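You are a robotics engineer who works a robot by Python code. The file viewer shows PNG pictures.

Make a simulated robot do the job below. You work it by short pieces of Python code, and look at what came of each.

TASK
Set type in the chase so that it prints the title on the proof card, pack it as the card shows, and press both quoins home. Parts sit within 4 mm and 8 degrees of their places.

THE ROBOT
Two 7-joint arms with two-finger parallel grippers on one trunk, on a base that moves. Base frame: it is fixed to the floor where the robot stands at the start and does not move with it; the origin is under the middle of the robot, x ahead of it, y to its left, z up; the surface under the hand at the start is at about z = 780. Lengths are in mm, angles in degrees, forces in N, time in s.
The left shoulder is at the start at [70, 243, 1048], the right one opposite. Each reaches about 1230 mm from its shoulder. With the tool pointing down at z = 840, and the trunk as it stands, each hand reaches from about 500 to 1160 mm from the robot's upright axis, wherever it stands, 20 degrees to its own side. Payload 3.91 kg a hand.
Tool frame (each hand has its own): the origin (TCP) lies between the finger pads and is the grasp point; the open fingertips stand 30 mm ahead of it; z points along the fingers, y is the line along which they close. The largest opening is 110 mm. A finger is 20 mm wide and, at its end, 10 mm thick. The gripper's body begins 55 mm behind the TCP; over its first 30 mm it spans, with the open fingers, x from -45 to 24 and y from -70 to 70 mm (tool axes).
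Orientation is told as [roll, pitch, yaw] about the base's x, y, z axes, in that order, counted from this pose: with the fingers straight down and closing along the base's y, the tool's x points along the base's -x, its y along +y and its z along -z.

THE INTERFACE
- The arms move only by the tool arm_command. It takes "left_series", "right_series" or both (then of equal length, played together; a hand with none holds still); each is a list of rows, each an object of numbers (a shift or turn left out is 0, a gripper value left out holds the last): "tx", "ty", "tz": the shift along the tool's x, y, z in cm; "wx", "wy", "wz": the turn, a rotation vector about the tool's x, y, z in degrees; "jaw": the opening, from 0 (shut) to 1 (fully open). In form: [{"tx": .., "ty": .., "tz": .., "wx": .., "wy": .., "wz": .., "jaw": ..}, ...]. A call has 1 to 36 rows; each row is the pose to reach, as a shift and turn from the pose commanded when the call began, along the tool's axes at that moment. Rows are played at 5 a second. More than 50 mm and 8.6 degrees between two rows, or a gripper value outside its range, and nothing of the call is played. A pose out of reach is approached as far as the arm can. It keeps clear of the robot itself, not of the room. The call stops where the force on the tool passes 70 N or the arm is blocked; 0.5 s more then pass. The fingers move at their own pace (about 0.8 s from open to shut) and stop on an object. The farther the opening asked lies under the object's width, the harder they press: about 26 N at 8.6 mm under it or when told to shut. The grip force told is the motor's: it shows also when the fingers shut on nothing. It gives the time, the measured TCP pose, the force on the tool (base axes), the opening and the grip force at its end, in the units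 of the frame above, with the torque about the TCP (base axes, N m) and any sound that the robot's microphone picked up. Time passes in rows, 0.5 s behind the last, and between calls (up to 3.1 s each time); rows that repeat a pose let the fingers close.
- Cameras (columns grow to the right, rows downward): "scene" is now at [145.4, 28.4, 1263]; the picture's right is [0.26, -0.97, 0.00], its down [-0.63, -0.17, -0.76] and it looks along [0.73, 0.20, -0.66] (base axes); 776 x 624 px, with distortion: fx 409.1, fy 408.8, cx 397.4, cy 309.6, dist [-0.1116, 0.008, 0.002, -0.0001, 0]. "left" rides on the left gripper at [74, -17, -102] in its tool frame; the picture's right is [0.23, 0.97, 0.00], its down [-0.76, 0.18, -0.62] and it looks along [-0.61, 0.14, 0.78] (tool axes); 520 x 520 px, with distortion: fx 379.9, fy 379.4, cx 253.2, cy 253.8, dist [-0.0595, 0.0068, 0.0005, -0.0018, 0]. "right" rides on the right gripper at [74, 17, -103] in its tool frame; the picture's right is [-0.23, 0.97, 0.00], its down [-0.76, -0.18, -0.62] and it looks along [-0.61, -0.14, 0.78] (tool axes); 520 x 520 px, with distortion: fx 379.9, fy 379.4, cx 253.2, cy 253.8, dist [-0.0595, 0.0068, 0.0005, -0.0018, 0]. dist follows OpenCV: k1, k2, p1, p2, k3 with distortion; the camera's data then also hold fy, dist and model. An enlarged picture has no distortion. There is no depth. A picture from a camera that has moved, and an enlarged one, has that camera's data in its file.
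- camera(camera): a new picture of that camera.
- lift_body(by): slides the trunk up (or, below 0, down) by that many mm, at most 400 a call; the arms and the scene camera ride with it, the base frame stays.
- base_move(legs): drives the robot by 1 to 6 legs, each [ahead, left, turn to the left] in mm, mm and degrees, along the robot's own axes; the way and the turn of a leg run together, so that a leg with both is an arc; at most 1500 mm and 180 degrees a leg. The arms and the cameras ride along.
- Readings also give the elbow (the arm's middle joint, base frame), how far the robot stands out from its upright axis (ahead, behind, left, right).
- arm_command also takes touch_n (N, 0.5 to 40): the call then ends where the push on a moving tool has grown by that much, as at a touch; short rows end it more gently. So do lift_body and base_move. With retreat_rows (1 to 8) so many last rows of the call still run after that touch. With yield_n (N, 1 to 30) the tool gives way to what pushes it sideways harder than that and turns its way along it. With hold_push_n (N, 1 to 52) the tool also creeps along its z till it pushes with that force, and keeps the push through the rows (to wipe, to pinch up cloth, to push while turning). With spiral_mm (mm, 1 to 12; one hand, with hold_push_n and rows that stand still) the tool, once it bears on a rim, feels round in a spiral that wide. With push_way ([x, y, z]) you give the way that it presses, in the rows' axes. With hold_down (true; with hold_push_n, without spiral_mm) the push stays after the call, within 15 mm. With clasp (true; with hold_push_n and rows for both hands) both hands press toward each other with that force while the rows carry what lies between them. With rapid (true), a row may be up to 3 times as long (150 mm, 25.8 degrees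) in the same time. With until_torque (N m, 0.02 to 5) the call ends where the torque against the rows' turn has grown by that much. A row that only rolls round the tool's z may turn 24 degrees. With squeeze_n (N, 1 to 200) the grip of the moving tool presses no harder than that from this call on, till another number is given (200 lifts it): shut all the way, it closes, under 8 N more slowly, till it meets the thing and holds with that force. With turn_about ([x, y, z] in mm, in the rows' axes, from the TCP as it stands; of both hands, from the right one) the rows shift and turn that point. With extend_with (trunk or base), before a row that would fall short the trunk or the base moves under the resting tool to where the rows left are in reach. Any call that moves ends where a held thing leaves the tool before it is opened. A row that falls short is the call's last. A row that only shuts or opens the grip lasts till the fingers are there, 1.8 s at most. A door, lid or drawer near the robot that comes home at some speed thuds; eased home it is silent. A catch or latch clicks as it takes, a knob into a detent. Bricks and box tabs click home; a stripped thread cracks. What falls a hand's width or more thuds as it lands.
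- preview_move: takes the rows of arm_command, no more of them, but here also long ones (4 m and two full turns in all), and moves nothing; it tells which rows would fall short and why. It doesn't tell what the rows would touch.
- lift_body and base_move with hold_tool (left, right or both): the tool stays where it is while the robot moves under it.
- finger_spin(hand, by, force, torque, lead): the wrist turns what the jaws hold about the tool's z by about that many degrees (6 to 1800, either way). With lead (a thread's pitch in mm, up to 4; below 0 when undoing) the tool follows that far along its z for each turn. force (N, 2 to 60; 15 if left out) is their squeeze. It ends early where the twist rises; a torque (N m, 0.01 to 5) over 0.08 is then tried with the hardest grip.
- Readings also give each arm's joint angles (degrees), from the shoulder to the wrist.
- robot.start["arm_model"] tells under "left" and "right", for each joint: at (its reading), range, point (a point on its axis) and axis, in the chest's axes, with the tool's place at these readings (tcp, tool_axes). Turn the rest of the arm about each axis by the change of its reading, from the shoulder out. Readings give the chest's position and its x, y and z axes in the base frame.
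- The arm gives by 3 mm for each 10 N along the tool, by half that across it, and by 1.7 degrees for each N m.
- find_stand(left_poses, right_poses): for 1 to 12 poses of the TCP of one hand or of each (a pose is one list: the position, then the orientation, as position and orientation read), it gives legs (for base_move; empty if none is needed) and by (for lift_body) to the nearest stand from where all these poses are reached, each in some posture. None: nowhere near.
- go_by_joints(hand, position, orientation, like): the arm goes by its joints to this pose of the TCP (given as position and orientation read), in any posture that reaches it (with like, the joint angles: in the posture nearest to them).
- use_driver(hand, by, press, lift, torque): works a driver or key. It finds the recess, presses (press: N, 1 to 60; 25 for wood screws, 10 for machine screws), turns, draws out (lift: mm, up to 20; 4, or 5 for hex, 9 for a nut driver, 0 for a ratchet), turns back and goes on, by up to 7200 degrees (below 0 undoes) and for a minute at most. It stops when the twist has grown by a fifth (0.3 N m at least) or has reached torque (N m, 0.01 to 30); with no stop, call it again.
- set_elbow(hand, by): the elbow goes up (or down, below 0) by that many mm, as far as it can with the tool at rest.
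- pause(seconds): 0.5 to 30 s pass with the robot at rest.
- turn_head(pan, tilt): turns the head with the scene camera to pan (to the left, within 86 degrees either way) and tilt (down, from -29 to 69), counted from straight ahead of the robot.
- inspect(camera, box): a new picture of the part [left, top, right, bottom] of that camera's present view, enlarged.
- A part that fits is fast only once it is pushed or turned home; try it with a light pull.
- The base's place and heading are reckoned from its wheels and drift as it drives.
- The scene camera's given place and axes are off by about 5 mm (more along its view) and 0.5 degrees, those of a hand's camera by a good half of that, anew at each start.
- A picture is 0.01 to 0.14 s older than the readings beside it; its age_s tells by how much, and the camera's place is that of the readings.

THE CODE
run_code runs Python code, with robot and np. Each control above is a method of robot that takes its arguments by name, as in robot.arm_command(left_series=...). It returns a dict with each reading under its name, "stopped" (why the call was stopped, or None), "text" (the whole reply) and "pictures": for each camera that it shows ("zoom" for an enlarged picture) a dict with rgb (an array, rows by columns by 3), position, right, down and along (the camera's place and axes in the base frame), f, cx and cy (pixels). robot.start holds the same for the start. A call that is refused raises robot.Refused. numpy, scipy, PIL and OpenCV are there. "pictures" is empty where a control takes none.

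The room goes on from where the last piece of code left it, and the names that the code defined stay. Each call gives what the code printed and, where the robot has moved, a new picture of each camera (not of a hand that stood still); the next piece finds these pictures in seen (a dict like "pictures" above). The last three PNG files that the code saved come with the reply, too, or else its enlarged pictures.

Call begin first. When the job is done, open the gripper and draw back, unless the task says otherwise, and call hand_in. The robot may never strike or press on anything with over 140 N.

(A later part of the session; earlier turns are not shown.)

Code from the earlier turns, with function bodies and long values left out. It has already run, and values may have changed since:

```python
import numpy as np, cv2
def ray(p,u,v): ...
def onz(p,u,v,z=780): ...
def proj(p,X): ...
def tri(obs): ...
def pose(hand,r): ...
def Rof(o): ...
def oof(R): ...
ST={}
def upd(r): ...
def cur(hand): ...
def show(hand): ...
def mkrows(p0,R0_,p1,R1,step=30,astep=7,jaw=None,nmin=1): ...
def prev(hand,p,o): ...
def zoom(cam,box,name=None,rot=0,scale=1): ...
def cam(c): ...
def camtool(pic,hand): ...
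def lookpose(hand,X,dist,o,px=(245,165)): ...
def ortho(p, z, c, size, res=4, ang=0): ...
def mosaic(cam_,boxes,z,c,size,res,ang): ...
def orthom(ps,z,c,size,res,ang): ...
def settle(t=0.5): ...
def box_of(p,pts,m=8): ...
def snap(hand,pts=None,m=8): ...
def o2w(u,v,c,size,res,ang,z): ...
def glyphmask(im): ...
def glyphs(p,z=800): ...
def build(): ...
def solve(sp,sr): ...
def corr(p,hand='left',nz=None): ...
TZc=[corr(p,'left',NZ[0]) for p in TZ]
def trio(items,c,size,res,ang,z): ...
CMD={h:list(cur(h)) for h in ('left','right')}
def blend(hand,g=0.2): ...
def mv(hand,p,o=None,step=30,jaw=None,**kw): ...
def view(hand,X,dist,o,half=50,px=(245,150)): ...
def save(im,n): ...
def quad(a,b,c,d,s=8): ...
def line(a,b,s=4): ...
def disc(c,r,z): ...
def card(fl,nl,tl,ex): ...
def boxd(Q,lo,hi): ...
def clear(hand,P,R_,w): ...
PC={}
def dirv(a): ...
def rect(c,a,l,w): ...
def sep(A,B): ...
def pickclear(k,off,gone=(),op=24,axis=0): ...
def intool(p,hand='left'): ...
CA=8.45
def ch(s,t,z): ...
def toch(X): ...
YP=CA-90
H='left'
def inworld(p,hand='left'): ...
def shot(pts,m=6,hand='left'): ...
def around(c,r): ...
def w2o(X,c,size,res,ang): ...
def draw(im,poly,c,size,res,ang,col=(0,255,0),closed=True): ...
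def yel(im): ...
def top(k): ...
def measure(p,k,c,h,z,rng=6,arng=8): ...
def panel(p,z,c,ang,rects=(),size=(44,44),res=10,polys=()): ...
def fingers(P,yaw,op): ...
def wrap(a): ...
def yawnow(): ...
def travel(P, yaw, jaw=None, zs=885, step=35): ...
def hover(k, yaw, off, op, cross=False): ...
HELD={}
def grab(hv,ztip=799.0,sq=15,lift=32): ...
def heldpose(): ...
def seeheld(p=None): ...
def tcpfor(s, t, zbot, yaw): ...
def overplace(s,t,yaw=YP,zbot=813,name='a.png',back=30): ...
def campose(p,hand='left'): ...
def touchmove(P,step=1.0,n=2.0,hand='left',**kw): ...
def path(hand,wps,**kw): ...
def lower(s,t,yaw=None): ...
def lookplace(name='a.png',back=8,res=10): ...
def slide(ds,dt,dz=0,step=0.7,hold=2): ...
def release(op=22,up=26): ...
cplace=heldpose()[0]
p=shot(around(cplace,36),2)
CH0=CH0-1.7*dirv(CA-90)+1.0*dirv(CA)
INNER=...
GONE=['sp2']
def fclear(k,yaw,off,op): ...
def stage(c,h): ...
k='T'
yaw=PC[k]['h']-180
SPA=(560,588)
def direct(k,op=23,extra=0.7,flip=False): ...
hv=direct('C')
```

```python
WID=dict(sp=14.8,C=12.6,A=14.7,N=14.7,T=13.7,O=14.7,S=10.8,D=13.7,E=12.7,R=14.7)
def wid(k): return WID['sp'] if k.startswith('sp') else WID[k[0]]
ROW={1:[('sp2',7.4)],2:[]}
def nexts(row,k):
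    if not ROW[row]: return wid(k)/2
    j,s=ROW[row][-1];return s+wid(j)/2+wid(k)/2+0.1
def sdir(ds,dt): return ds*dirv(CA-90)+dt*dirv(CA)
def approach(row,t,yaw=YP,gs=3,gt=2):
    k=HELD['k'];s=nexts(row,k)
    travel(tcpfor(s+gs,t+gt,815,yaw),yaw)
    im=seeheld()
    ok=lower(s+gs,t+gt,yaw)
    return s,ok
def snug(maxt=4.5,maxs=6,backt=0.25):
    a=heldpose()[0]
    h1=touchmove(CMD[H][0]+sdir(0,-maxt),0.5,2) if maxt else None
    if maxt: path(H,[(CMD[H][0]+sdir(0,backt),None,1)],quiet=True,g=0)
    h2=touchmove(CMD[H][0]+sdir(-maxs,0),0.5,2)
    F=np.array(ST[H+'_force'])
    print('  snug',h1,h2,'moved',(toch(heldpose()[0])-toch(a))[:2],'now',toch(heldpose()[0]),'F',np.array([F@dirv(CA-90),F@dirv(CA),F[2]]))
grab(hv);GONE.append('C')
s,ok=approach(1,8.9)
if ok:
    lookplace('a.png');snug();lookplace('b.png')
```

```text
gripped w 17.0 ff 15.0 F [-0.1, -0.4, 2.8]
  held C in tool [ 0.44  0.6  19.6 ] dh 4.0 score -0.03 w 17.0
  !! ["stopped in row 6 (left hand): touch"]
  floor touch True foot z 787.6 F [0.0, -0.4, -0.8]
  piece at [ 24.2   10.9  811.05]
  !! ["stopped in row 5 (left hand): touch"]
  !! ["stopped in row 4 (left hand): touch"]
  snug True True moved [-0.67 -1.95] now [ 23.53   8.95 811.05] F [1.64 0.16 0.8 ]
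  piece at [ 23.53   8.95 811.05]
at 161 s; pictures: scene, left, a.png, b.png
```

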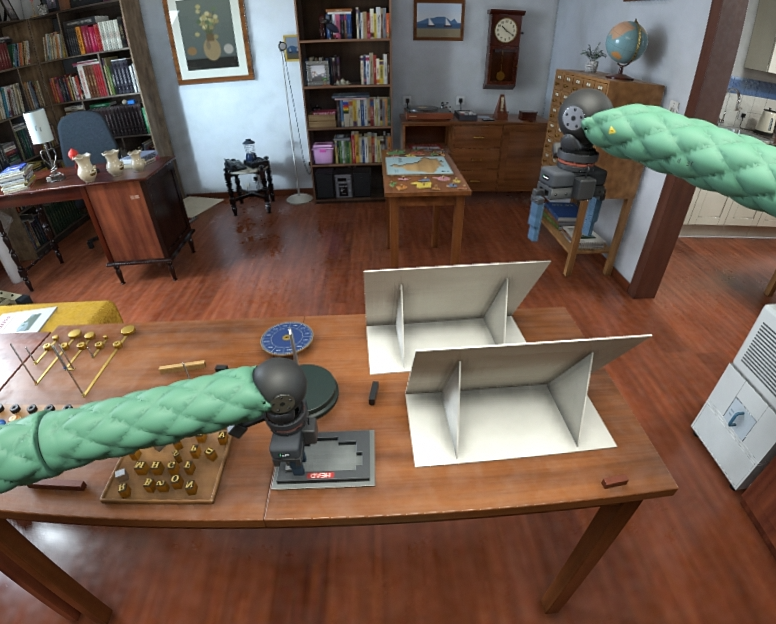

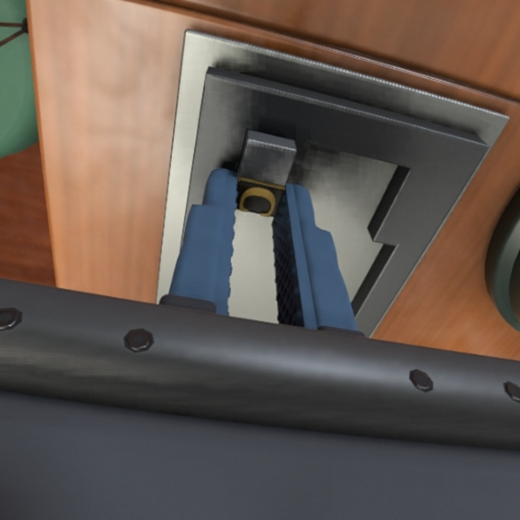

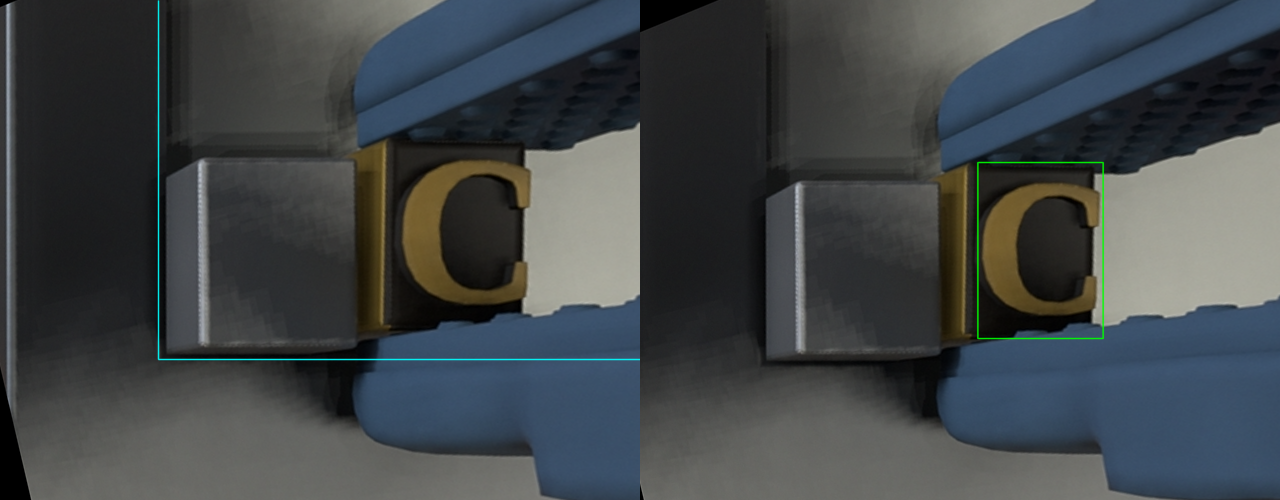

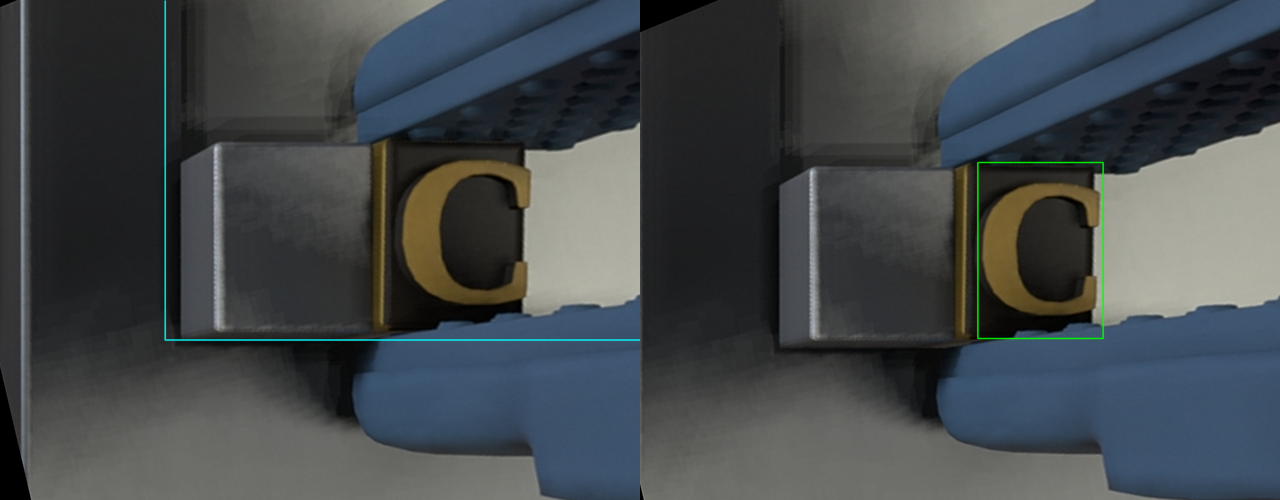

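```python
def feat(im): f=im.astype('f');return np.clip(f[...,1]-f[...,2],0,None)
TM={};TMM={}
for k in PC:
    if not k.startswith('sp'):
        im=orthom(TZc,809.4,PC[k]['c'],[20,20],10,PC[k]['h']);y=yel(im)
        m=np.zeros_like(y);hw=int((PC[k]['w']/2-0.3)*10);m[22:178,100-hw:100+hw]=1
        TM[k]=y*m;TMM[k]=m
_measure=measure
def measure(p,k,c,h,z,rng=6,arng=8):
    if k.startswith('sp'): return _measure(p,k,c,h,z,rng,arng)
    c=np.array([c[0],c[1],z],float);S=20+2*rng
    src=cv2.GaussianBlur(feat(ortho(p,z,c,[S,S],10,h)),(0,0),1.5);best=(-2,)
    for a in np.arange(-arng,arng+.01,0.5):
        M=cv2.getRotationMatrix2D((100,100),a,1)
        Tr=cv2.GaussianBlur(cv2.warpAffine(TM[k],M,(200,200)),(0,0),1.5);mk=(cv2.warpAffine(TMM[k],M,(200,200))>0.5).astype('f')
        r=np.nan_to_num(cv2.matchTemplate(src,Tr,cv2.TM_CCOEFF_NORMED,mask=mk),nan=-1,posinf=-1,neginf=-1);_,mx,_,loc=cv2.minMaxLoc(r)
        if mx>best[0]: best=(mx,a,loc)
    mx,a,loc=best
    return o2w(loc[0]+100,loc[1]+100,c,[S,S],10,h,z),h+a,mx
im=seeheld()
def finish(row,op=22):
    k=HELD['k'];ROW[row].append((k,nexts(row,k)));c=heldpose()[0];release(op)
    cc=c-14*dirv(CA-90);p=shot(around(cc,42),2)
    return panel(p,c[2]-1.2,cc,CA,[],size=(80,50),res=10)
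i0=finish(1)
hv=direct('A2');save(i0,'a.png');save(hv['im'],'b.png');show(H)
```

```text
held C in tool [ 5.34  0.5  19.6 ] dh 0.5 score 0.99 w 17.0
  open w 22.0 F [-1.0, -1.1, -0.2]
A2 yaw 99.3 off 3.3 clear (8.5, 'D')
A2 seen shift [ 1.25 -0.81] dh 0.0 score 0.98
left p [620.4, 423.0, 848.4] o [0.0, 0.0, 98.9] F [-0.1, 0.2, 0.3] w 22.0 ff 0.0 j [30.5, 66.3, -43.3, 117.2, 67.0, -89.8, 140.5] elb [216.0, 725.7, 1055.3] stop None
at 171 s; pictures: scene, left, a.png, b.png
```

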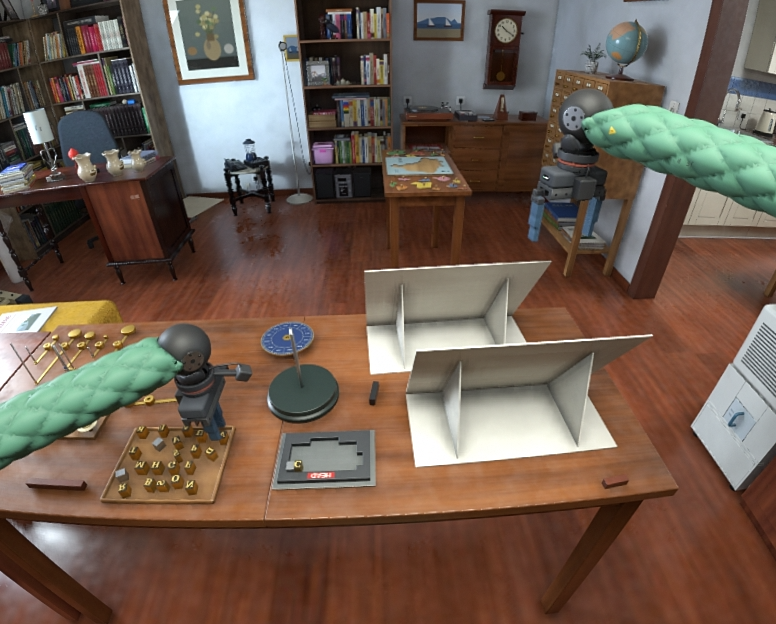

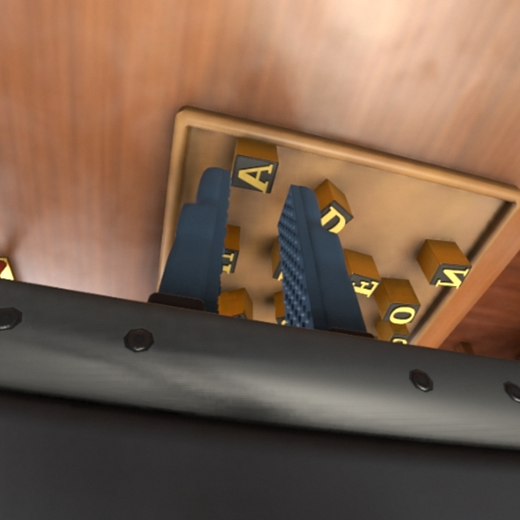

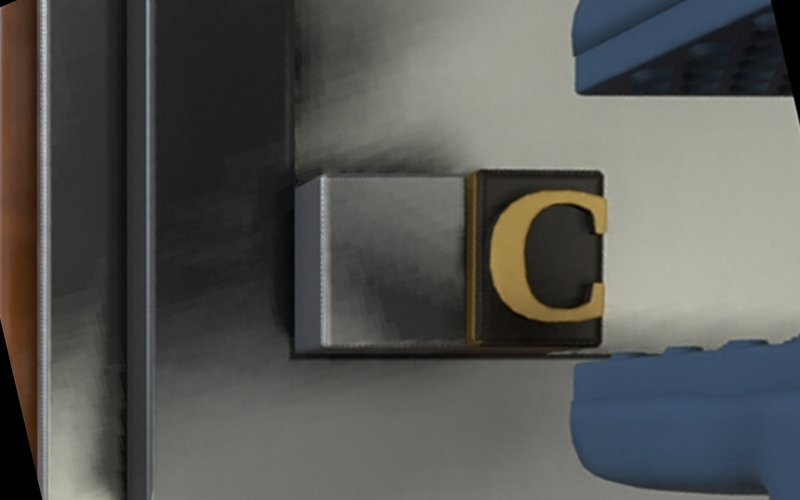

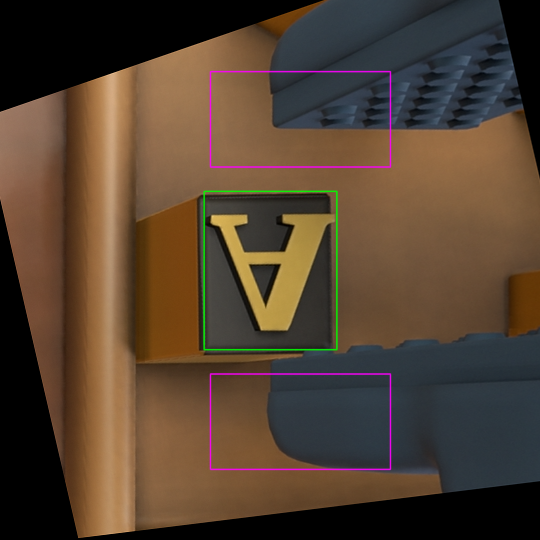

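```python
def setpiece(hv,row=1,t=8.9,ztip=799.0,**kw):
    assert hv['sc']>0.85
    grab(hv,ztip=ztip);GONE.append(hv['k'])
    assert 16<ST[H+'_grip_width']<18.5
    s,ok=approach(row,t)
    if not ok: lookplace('a.png');raise Exception('no floor')
    snug(**kw)
    return finish(row)
i0=setpiece(hv)
hv=direct('N');save(i0,'a.png');save(hv['im'],'b.png')
```

```text
gripped w 16.9 ff 14.5 F [0.2, 0.4, 0.2]
  held A2 in tool [ 2.93  0.4  19.6 ] dh -1.0 score 0.98 w 16.9
  !! ["stopped in row 6 (left hand): touch"]
  floor touch True foot z 785.1 F [0.0, 0.3, 2.7]
  !! ["stopped in row 7 (left hand): touch"]
  !! ["stopped in row 6 (left hand): touch"]
  snug True True moved [-1.13 -2.12] now [ 36.82   8.78 808.5 ] F [1.94 0.82 0.3 ]
  open w 22.2 F [0.6, 1.0, -0.2]
N yaw -75.3 off 3.4 clear (12.2, 'F')
N seen shift [ 0.85 -0.09] dh 0.0 score 0.96
at 199 s; pictures: scene, left, a.png, b.png
```

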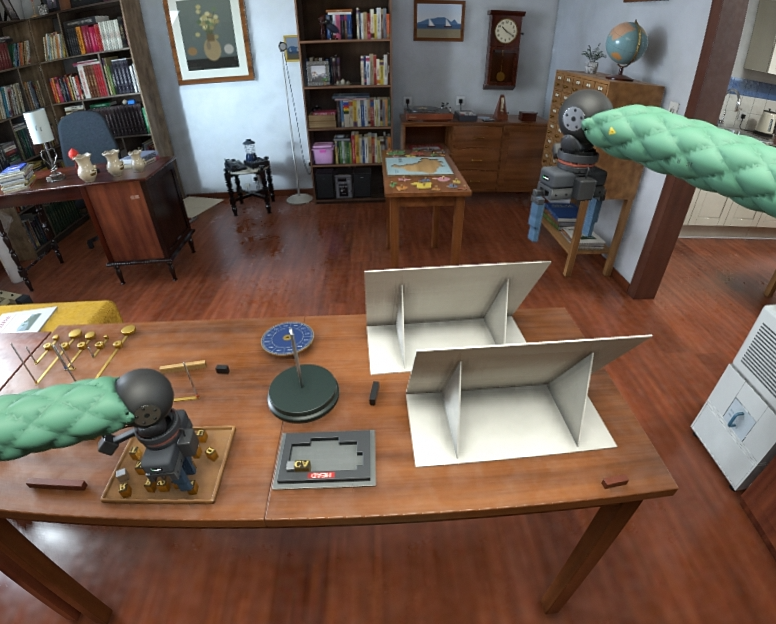

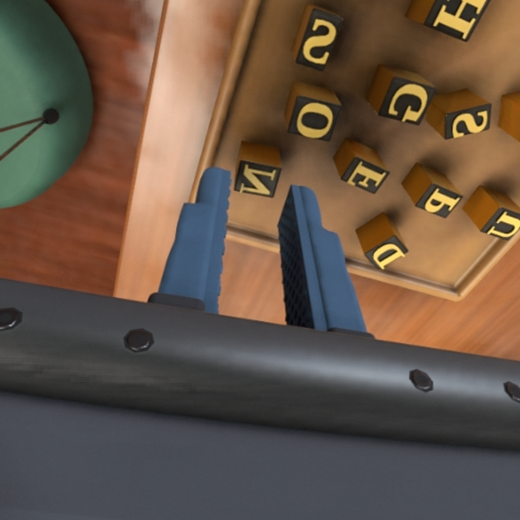

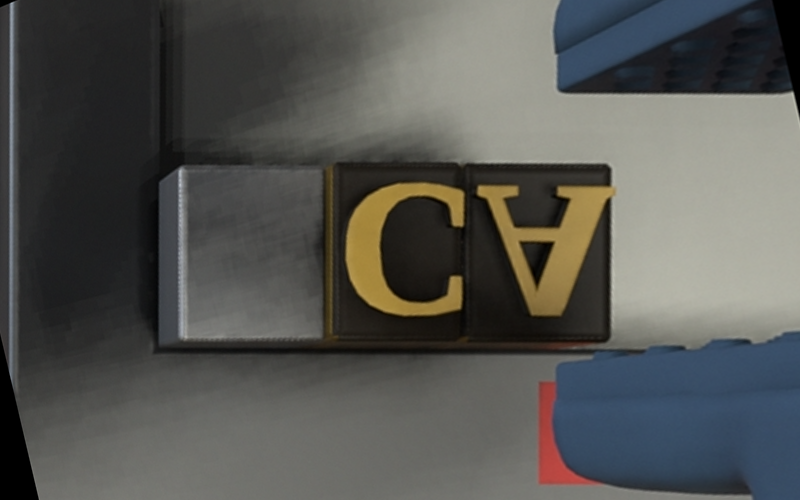

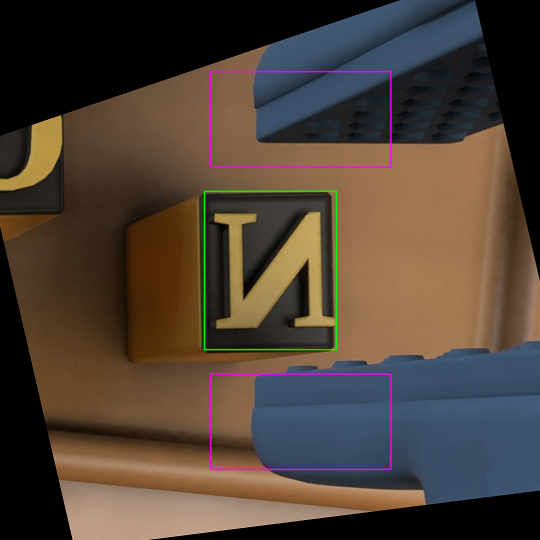

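```python
_approach=approach
def approach(row,t,yaw=YP,gs=4.5,gt=2): return _approach(row,t,yaw,gs,gt)
_snug=snug
def snug(maxt=4.5,maxs=7,backt=0.25): return _snug(maxt,maxs,backt)
i0=setpiece(hv)
hv=direct('T',op=25)
i1=setpiece(hv)
save(np.vstack([i0,i1]),'a.png')
k='S2'
for yaw in (PC[k]['h'],PC[k]['h']-180): print(yaw,fclear(k,yaw,0,18))
hv=hover(k,PC[k]['h'],0,18);save(hv['im'],'b.png');show(H)
```

```text
gripped w 17.3 ff 15.0 F [-0.7, -0.6, 1.3]
  held N in tool [ 4.17 -0.   19.6 ] dh -1.0 score 0.98 w 17.3
  !! ["stopped in row 6 (left hand): touch"]
  floor touch True foot z 789.0 F [0.0, 0.0, -1.4]
  !! ["stopped in row 6 (left hand): touch"]
  !! ["stopped in row 11 (left hand): touch"]
  snug True True moved [-4.17 -0.17] now [ 50.08  10.73 812.4 ] F [ 2.16 -0.42  0.3 ]
  open w 22.4 F [-0.1, 0.9, 0.4]
T yaw -81.5 off 3.9 clear (7.1, 'M')
T seen shift [0.83 5.28] dh 8.0 score 0.21
Traceback (most recent call last):
  File "code36", line 8, in <module>
    i1=setpiece(hv)
  File "code35", line 3, in setpiece
    assert hv['sc']>0.85
           ^^^^^^^^^^^^^
AssertionError
at 226 s; pictures: scene, left, 272_zoom.png, 287_zoom.png, 290_zoom.png
```

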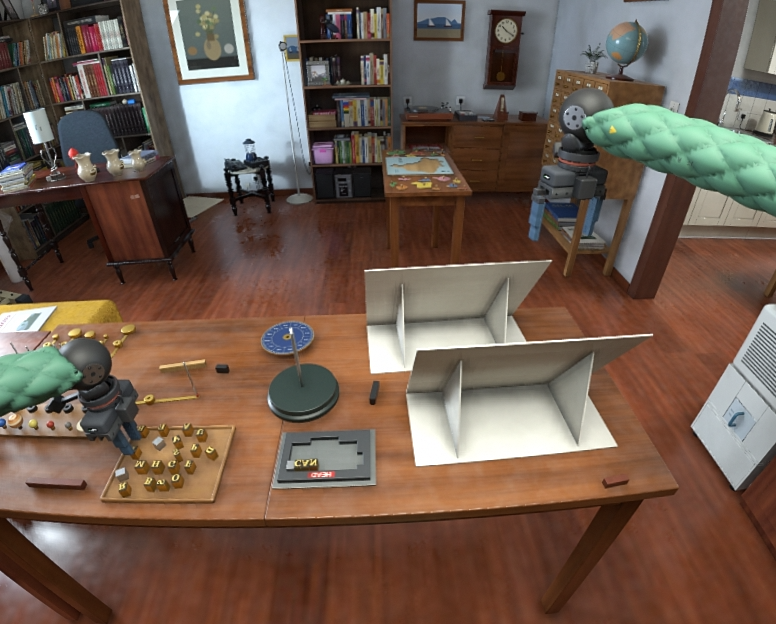

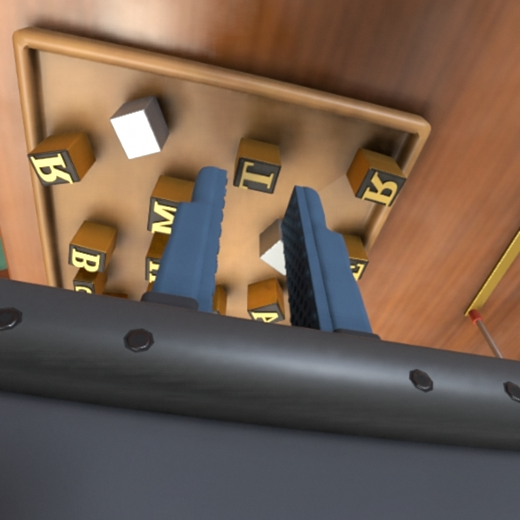

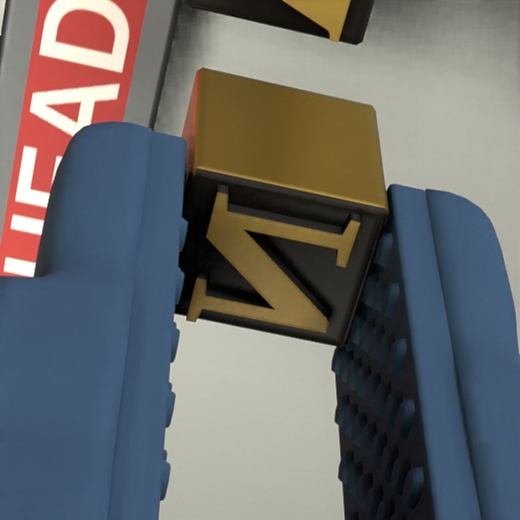

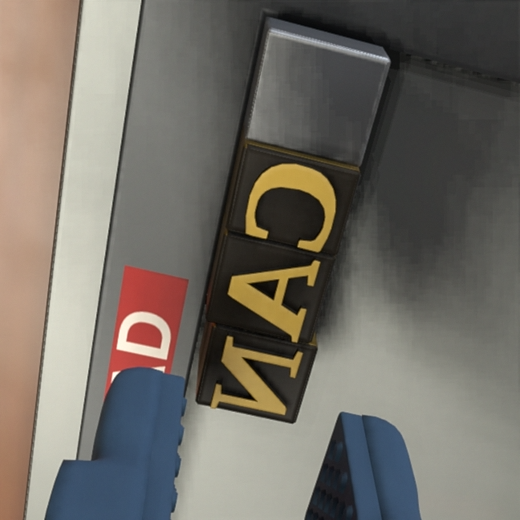

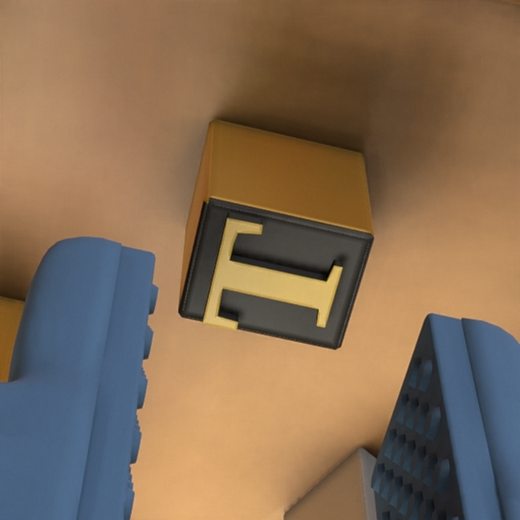

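```python
import re
for k in TM:
    W=PC[k]['W'];c=W.mean(0);hd=(W[0]+W[1]-W[2]-W[3]);h=np.degrees(np.arctan2(hd[1],hd[0]))
    y=yel(orthom(TZc,809.4,c,[20,20],10,h));TM[k]=y*TMM[k]
def touchmove(P,step=1.0,n=2.0,hand='left',**kw):
    p0,R_=CMD[hand];P=np.array(P,float);L=np.linalg.norm(P-p0);N=int(max(1,np.ceil(L/step-1e-6)))
    import io,contextlib
    with contextlib.redirect_stdout(io.StringIO()):
        r=path(hand,[(P,None,step)],touch_n=n,quiet=True,g=0,**kw)
    if r['stopped']:
        u=(P-p0)/L;m=re.search(r'row (\d+)',r['stopped'])
        dm=(cur(hand)[0]-p0)@u
        d=max(0,(int(m.group(1))-1.4)*L/N) if m else dm
        if L/N>1.5: d=dm
        if 'changed by as much' not in r['stopped']: print('  STOP:',r['stopped'])
        print('    touch after %.1f (read %.1f)'%(d,dm))
        CMD[hand]=[p0+u*d,R_]
    return bool(r['stopped'])
def recal(n=4,hand='left'):
    ds=[];P=CMD[hand][0].copy()
    for i in range(n):
        mv(hand,P+[0,0,2*((i+1)%2)],None,quiet=True,g=0,hold=1)
        ds.append(cur(hand)[0]-CMD[hand][0]);ds.append(campose(cam(hand),hand)[0]-CMD[hand][0])
    ds=np.array(ds);print('  recal',ds.mean(0),ds.std(0));CMD[hand][0]=CMD[hand][0]+ds.mean(0)
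recal(6)
hv=direct('T',op=25);save(hv['im'],'b.png')
```

```text
recal [ 0.16 -0.67 -0.72] [0.5  0.79 0.71]
T yaw -81.5 off 3.9 clear (7.1, 'M')
T seen shift [0.56 0.99] dh 1.0 score 0.96
at 232 s; pictures: scene, b.png
```

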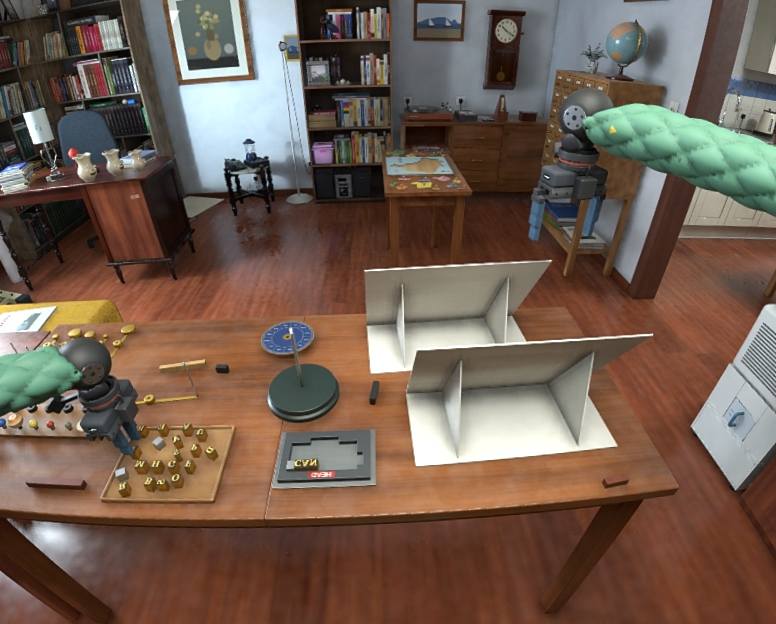

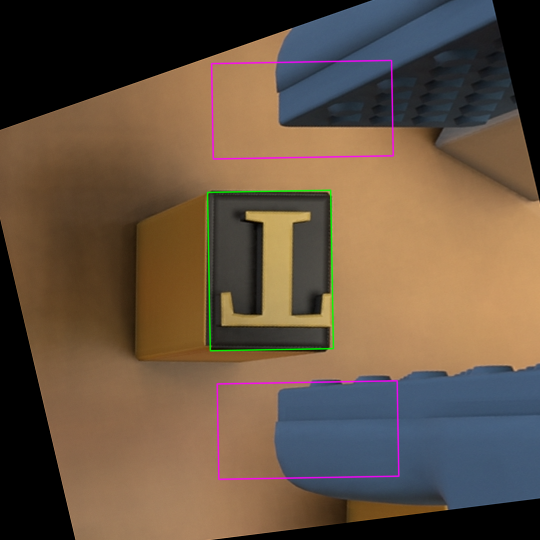

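```python
TROW={1:8.9,2:38.9}
def refoffset():
    # offset (ds,dt) of the set letters as seen from here
    cand=[(r,k,s) for r in ROW for k,s in ROW[r] if not k.startswith('sp')]
    s0=toch(heldpose()[0])[0] if HELD else toch(CMD[H][0])[0]
    cand=[c for c in cand if c[2]<s0+8]
    cand.sort(key=lambda c:abs(c[2]-(s0-20))+(0 if c[0]==max(r for r in ROW if ROW[r]) else 15))
    out=[]
    for r,k,s in cand[:2]:
        c=ch(s,TROW[r],809.4);p=shot(around(c,20),2)
        c2,h2,sc=measure(p,k,c,CA+180,809.4,rng=5,arng=3)
        d=(toch(c2)-toch(c))[:2];print('  ref',k,d,round(wrap(h2-CA-180),1),round(sc,2))
        if sc>0.8: out.append(d)
    return out[0] if out else np.zeros(2)
def approach(row,t,yaw=YP,gs=3.0,gt=1.8):
    k=HELD['k'];s=nexts(row,k)
    travel(tcpfor(s+gs,t+gt,815,yaw),yaw)
    im=seeheld();d=refoffset()
    ok=lower(s+gs+d[0],t+gt+d[1],yaw)
    return s,ok
i1=setpiece(hv)
save(np.vstack([i0,i1]),'a.png')
k='S2'
for yaw in (PC[k]['h'],PC[k]['h']-180): print(yaw,fclear(k,yaw,0,18))
hv=hover(k,PC[k]['h'],0,18);save(hv['im'],'b.png');show(H)
```

```text
gripped w 17.2 ff 15.5 F [-0.4, 0.8, -1.3]
  held T in tool [ 4.16  0.   19.6 ] dh 2.0 score 0.98 w 17.2
  ref N [2.4 2.9] -1.5 0.99
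  ref A2 [2.3 1.8] -0.5 0.99
    touch after 2.8 (read 3.4)
  floor touch True foot z 787.2 F [-0.6, -0.4, -0.7]
    touch after 2.8 (read 3.2)
    touch after 4.3 (read 4.0)
  snug True True moved [-4.3  -2.55] now [ 65.15  11.05 810.6 ] F [ 1.37 -0.3   0.7 ]
  open w 22.1 F [-0.2, -0.5, 0.4]
100.89115470168532 (7.2, 'B')
-79.10884529831468 (7.2, 'B')
S2 seen shift [ 1.44 -1.15] dh 0.5 score 0.99
left p [500.0, 488.8, 849.6] o [0.2, 0.2, 100.7] F [-0.1, -0.2, 0.3] w 18.0 ff 0.0 j [21.6, 86.4, -45.8, 127.5, 71.9, -73.0, 142.9] elb [117.0, 779.2, 1201.9] stop None
at 261 s; pictures: scene, left, a.png, b.png
```

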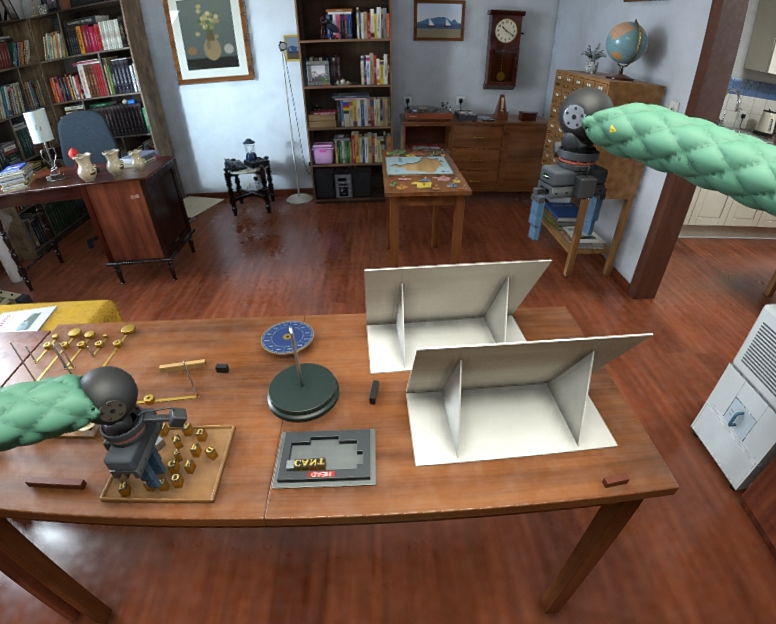

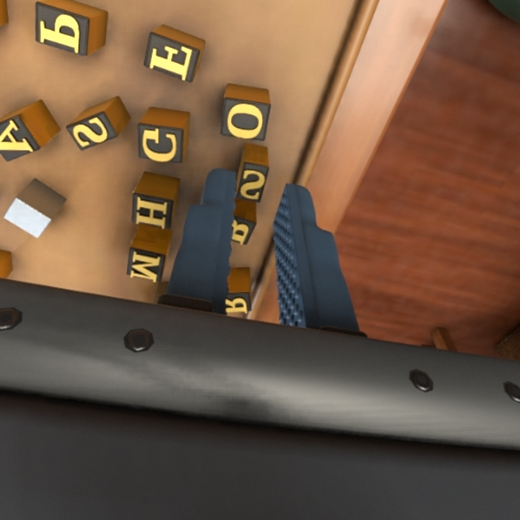

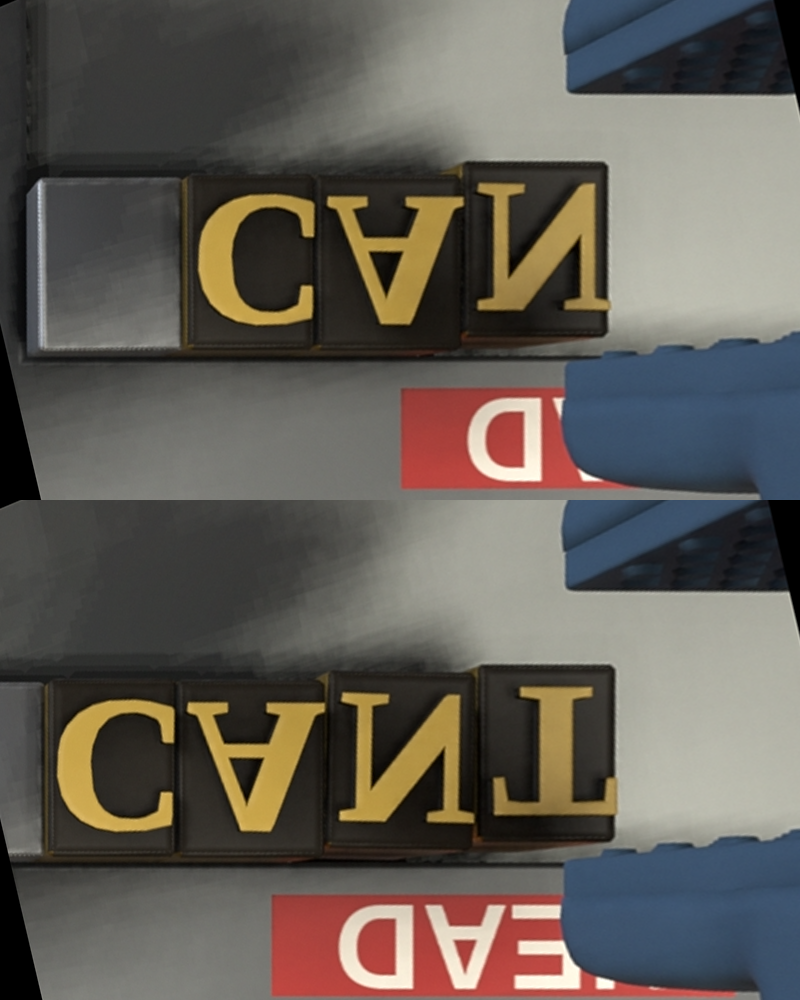

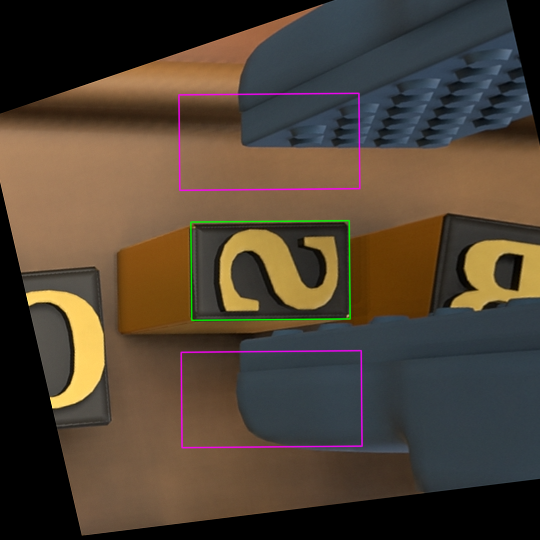

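```python
for k in TM:
    m=TM[k]>0.5;v,u=np.nonzero(m)
    du=99.5+0.5-(u.min()+u.max())/2;dv=100-1.5-(v.min()+v.max())/2
    print(k,round(du/10,2),round(dv/10,2),'size',(u.max()-u.min()+1)/10,(v.max()-v.min()+1)/10,end=' | ')
    TM[k]=cv2.warpAffine(TM[k],np.array([[1,0,du],[0,1,dv]],'f'),(200,200))
print()
grab(hv);stage(SPA,188.5-180+360 if False else 8.5+180)
k='O'
for off in (0,2,-2):
    for yaw in (PC[k]['h']-180,PC[k]['h']-360): print(yaw,off,fclear(k,yaw,off,22))
```

```text
R1 0.3 0.1 size 13.5 12.8 | E 0.25 0.4 size 11.6 12.8 | A1 -0.15 -0.55 size 13.6 12.9 | A2 -0.2 0.2 size 13.5 12.8 | A3 -0.1 0.25 size 13.5 12.9 | S1 -0.1 0.15 size 9.1 13.1 | D -0.3 -0.1 size 12.5 12.8 | T 0.0 -0.15 size 12.3 12.9 | O 0.0 0.05 size 13.1 13.1 | S2 -0.1 0.15 size 8.9 13.1 | N 0.0 -0.05 size 13.5 12.9 | C 0.2 0.35 size 11.5 13.1 | R2 -0.25 -0.1 size 13.2 12.8 | U -0.05 0.15 size 13.0 12.9 | P 0.2 0.05 size 11.1 12.7 | M 0.3 -0.05 size 17.3 12.9 | H 0.4 0.0 size 14.5 13.0 | G 0.2 -0.05 size 13.5 13.1 | F 0.2 -0.1 size 10.7 12.8 | B 0.2 -0.35 size 12.3 12.9 | 
  gripped w 10.4 ff 13.5 F [0.4, -0.4, 2.3]
    touch after 2.0 (read 1.6)
  staged S2 True [560.   587.99 811.38] 10.4
  open w 16.2 F [0.5, -0.7, 0.2]
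14.6837063353843 0 (8.8, 'F')
-165.3162936646157 0 (8.8, 'F')
14.6837063353843 2 (6.8, 'F')
-165.3162936646157 2 (10.8, 'F')
14.6837063353843 -2 (10.8, 'F')
-165.3162936646157 -2 (6.8, 'F')
at 282 s; pictures: scene, left
```

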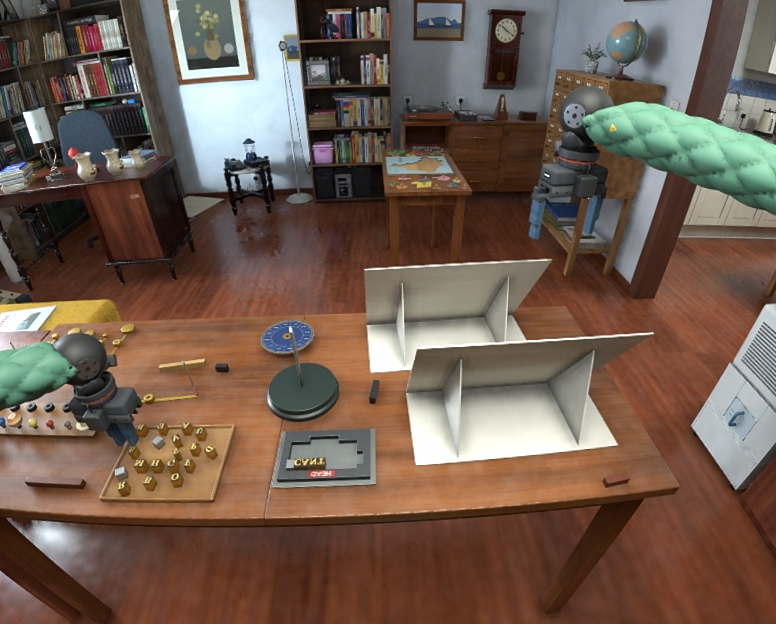

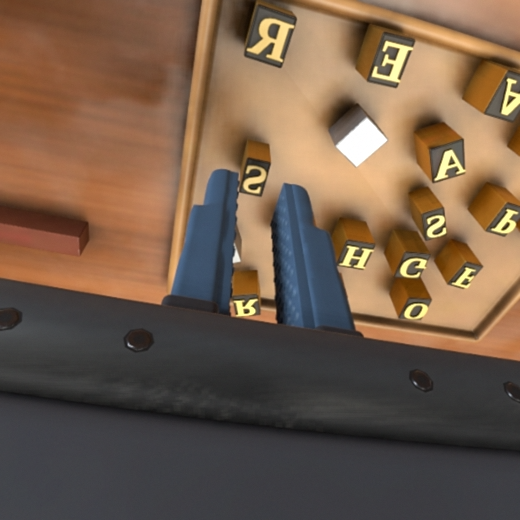

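```python
SPB=(520,425)
hv=hover('O',14.7,0,22);assert hv['sc']>0.85;im0=hv['im']
grab(hv);stage(SPB,188.5)
hv=direct('O',op=25);save(np.hstack([im0,hv['im']]),'a.png');assert hv['sc']>0.85
def rel(refs):
    # one picture: held piece and set letters, all at the same height; returns their (s,t) in my frame
    c,h=heldpose();k=HELD['k'];zt=c[2]+809.4-top(k)
    pts=around(c,16)
    for r,j,s in refs: pts+=around(ch(s,TROW[r],zt),16)
    p=shot(pts,2);out={}
    if not k.startswith('sp'):
        c2,h2,sc=measure(p,k,c,h,zt,rng=3,arng=3)
        if sc>0.8: c=c2
    out['held']=toch(c)[:2]
    for r,j,s in refs:
        c2,h2,sc=measure(p,j,ch(s,TROW[r],zt),CA+180,zt,rng=6,arng=3)
        out[j]=toch(c2)[:2]-[s,TROW[r]];
        if sc<0.8: print('  weak fit',j,sc);out[j]=None
    return out,p
def entry(j): return [(r,k,s) for r in ROW for k,s in ROW[r] if k==j][0]
def align(row,sref,tref,dt=0.0,press=0.25,it=3):
    k=HELD['k'];s=nexts(row,k)
    for i in range(it):
        o,p=rel([entry(sref)]+([entry(tref)] if tref!=sref else []))
        es=s+o[sref][0]-o['held'][0];et=TROW[row]+dt+o[tref][1]-o['held'][1]
        F=np.array(ST[H+'_force']);Fs,Ft=F@dirv(CA-90),F@dirv(CA)
        print('  align es %.2f et %.2f F %.1f %.1f %.1f'%(es,et,Fs,Ft,F[2]))
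        assert abs(es)<6.5 and abs(et)<5
        if i==it-1 or (abs(et)<0.25 and es>-0.2) or max(abs(Fs),abs(Ft))>3: break
        P=CMD[H][0]
        path(H,[(P+sdir(0,et),None,1.0),(P+sdir(min(0,es-press),et),None,1.0)],hold=2,quiet=True,g=0)
    return p
grab(hv);GONE.append('O')
s,ok=approach(1,8.9);assert ok
slide(0,0,0.5)
p=align(1,'T','A2');lookplace('b.png',back=14)
```

```text
O seen shift [ 0.   -0.41] dh 0.5 score 0.99
  gripped w 14.3 ff 13.8 F [-0.6, 0.7, 0.2]
    touch after 3.6 (read 3.1)
  staged O True [520.01 425.01 809.82] 14.3
  open w 20.1 F [-0.4, 0.0, -0.4]
O yaw -81.5 off 3.3 clear (14.4, 'F')
O seen shift [1.27 1.  ] dh -0.5 score 0.97
  gripped w 17.3 ff 15.9 F [-0.2, -0.2, -1.2]
  held O in tool [ 3.   0.3 19.6] dh -0.5 score 0.98 w 17.3
  ref T [2.  2.9] 1.0 0.99
  ref N [1.7 2.2] -2.0 0.99
    touch after 4.4 (read 3.4)
  floor touch True foot z 785.6 F [-0.1, 0.8, -0.1]
  slide 0 0 0.5 F(s,t,z) [-0.76  0.32 -0.1 ]
  align es -3.20 et -3.90 F -0.8 0.3 -0.1
  align es -0.65 et -0.20 F 1.1 0.0 -0.5
  align es -0.65 et -0.20 F 3.0 -0.2 -0.6
  piece at [ 79.     9.5  809.54]
at 324 s; pictures: scene, left, a.png, b.png
```

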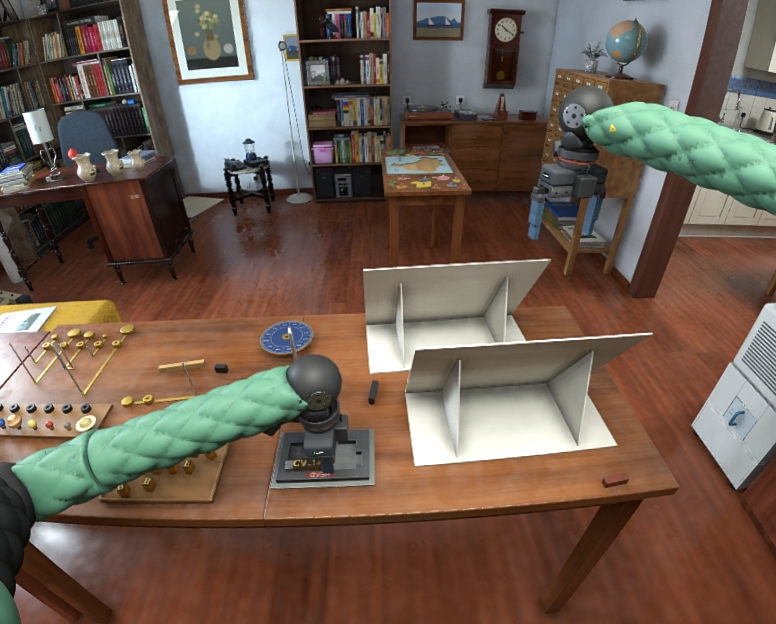

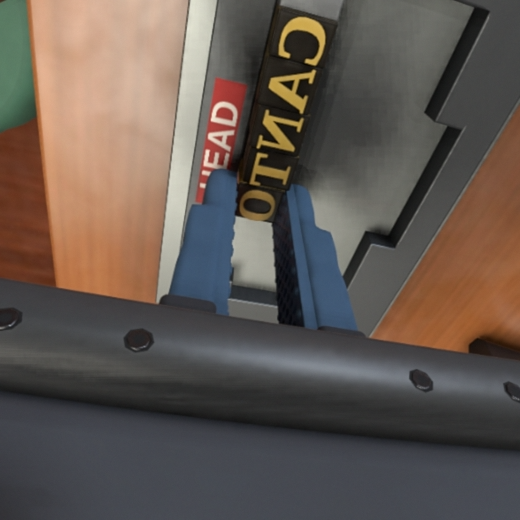

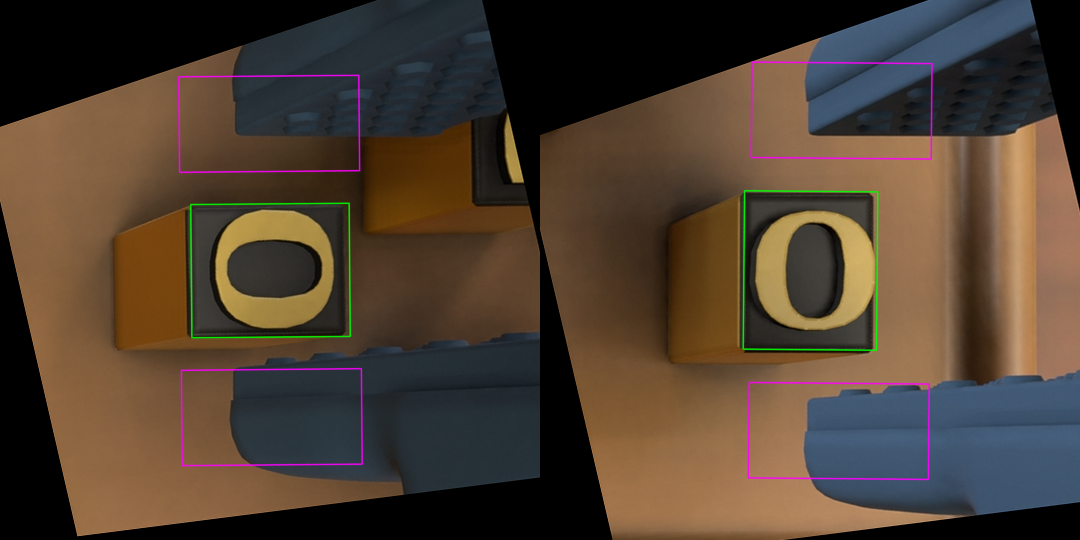

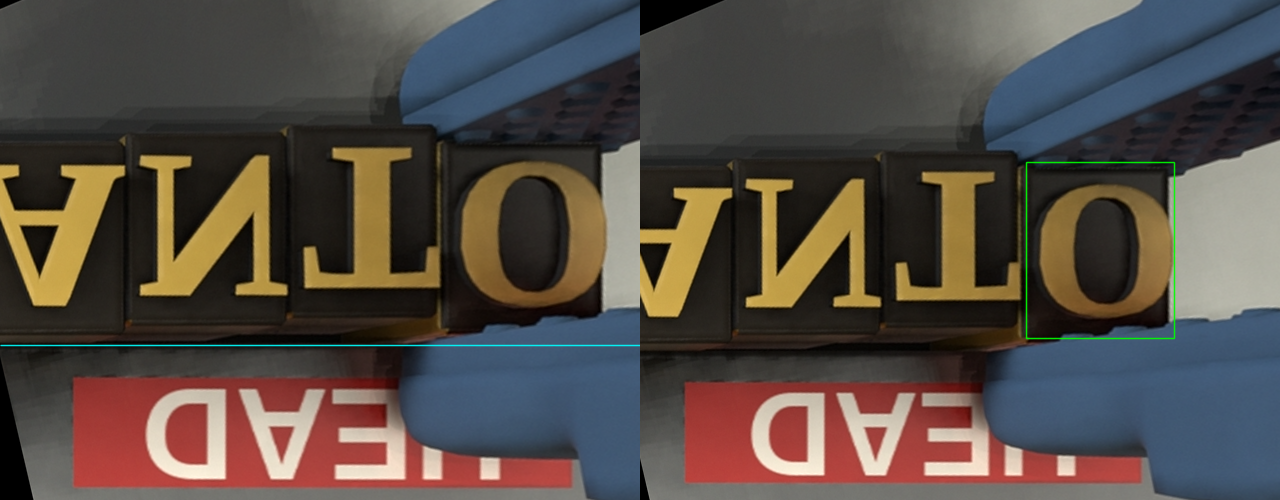

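```python
slide(0.4,0,-0.4)
i0=finish(1)
def setpiece(hv,row,sref,tref,ztip=799.5,dt=0.0,op=22):
    assert hv['sc']>0.85
    grab(hv,ztip=ztip);GONE.append(hv['k'])
    assert 16<ST[H+'_grip_width']<18.5
    s,ok=approach(row,TROW[row]+dt)
    if not ok: lookplace('a.png');raise Exception('no floor')
    slide(0,0,0.4)
    align(row,sref,tref,dt=dt,press=0.1)
    slide(0.15,0,-0.4,hold=0)
    return finish(row,op)
hv=direct('S2',op=25,extra=1.0);im0=hv['im']
i1=setpiece(hv,1,'O','O')
save(np.vstack([i0,i1]),'a.png')
k='sp3';off=3.5;yaw=PC[k]['h']-90-180
for y in (yaw,yaw+180): print(y,fclear(k,y,off,24))
hv=hover(k,yaw+180,off,24);save(np.hstack([im0,hv['im']]),'b.png')
```

```text
slide 0.4 0 -0.4 F(s,t,z) [ 0.52  0.12 -0.2 ]
  open w 22.3 F [0.0, 0.0, 0.9]
S2 yaw -81.5 off 5.5 clear (5.4, 'M')
S2 seen shift [-3.05  0.76] dh -0.5 score 0.93
  gripped w 17.1 ff 15.2 F [0.0, 1.5, 2.4]
  held S2 in tool [ 4.64  0.1  20.1 ] dh -0.5 score 0.98 w 17.1
  ref O [2.  0.5] -0.5 0.99
  ref T [1.5 2.3] 1.5 1.0
    touch after 2.8 (read 1.8)
  floor touch True foot z 787.2 F [0.1, -0.7, 1.1]
  slide 0 0 0.4 F(s,t,z) [ 0.36  0.35 -0.8 ]
  align es -3.00 et -1.50 F 0.4 0.4 -0.8
  align es -1.20 et -0.20 F 1.7 0.0 -0.5
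  align es -1.20 et -0.20 F 2.8 -0.0 -0.4
  slide 0.15 0 -0.4 F(s,t,z) [ 6.3   0.88 -1.  ]
  open w 22.3 F [0.5, 0.0, 0.3]
-144.68191186034863 (4.0, 'M')
35.318088139651366 (4.0, 'M')
sp3 seen shift [-1.14  0.05] dh 0.5 score 0.99
at 359 s; pictures: scene, left, a.png, b.png
```

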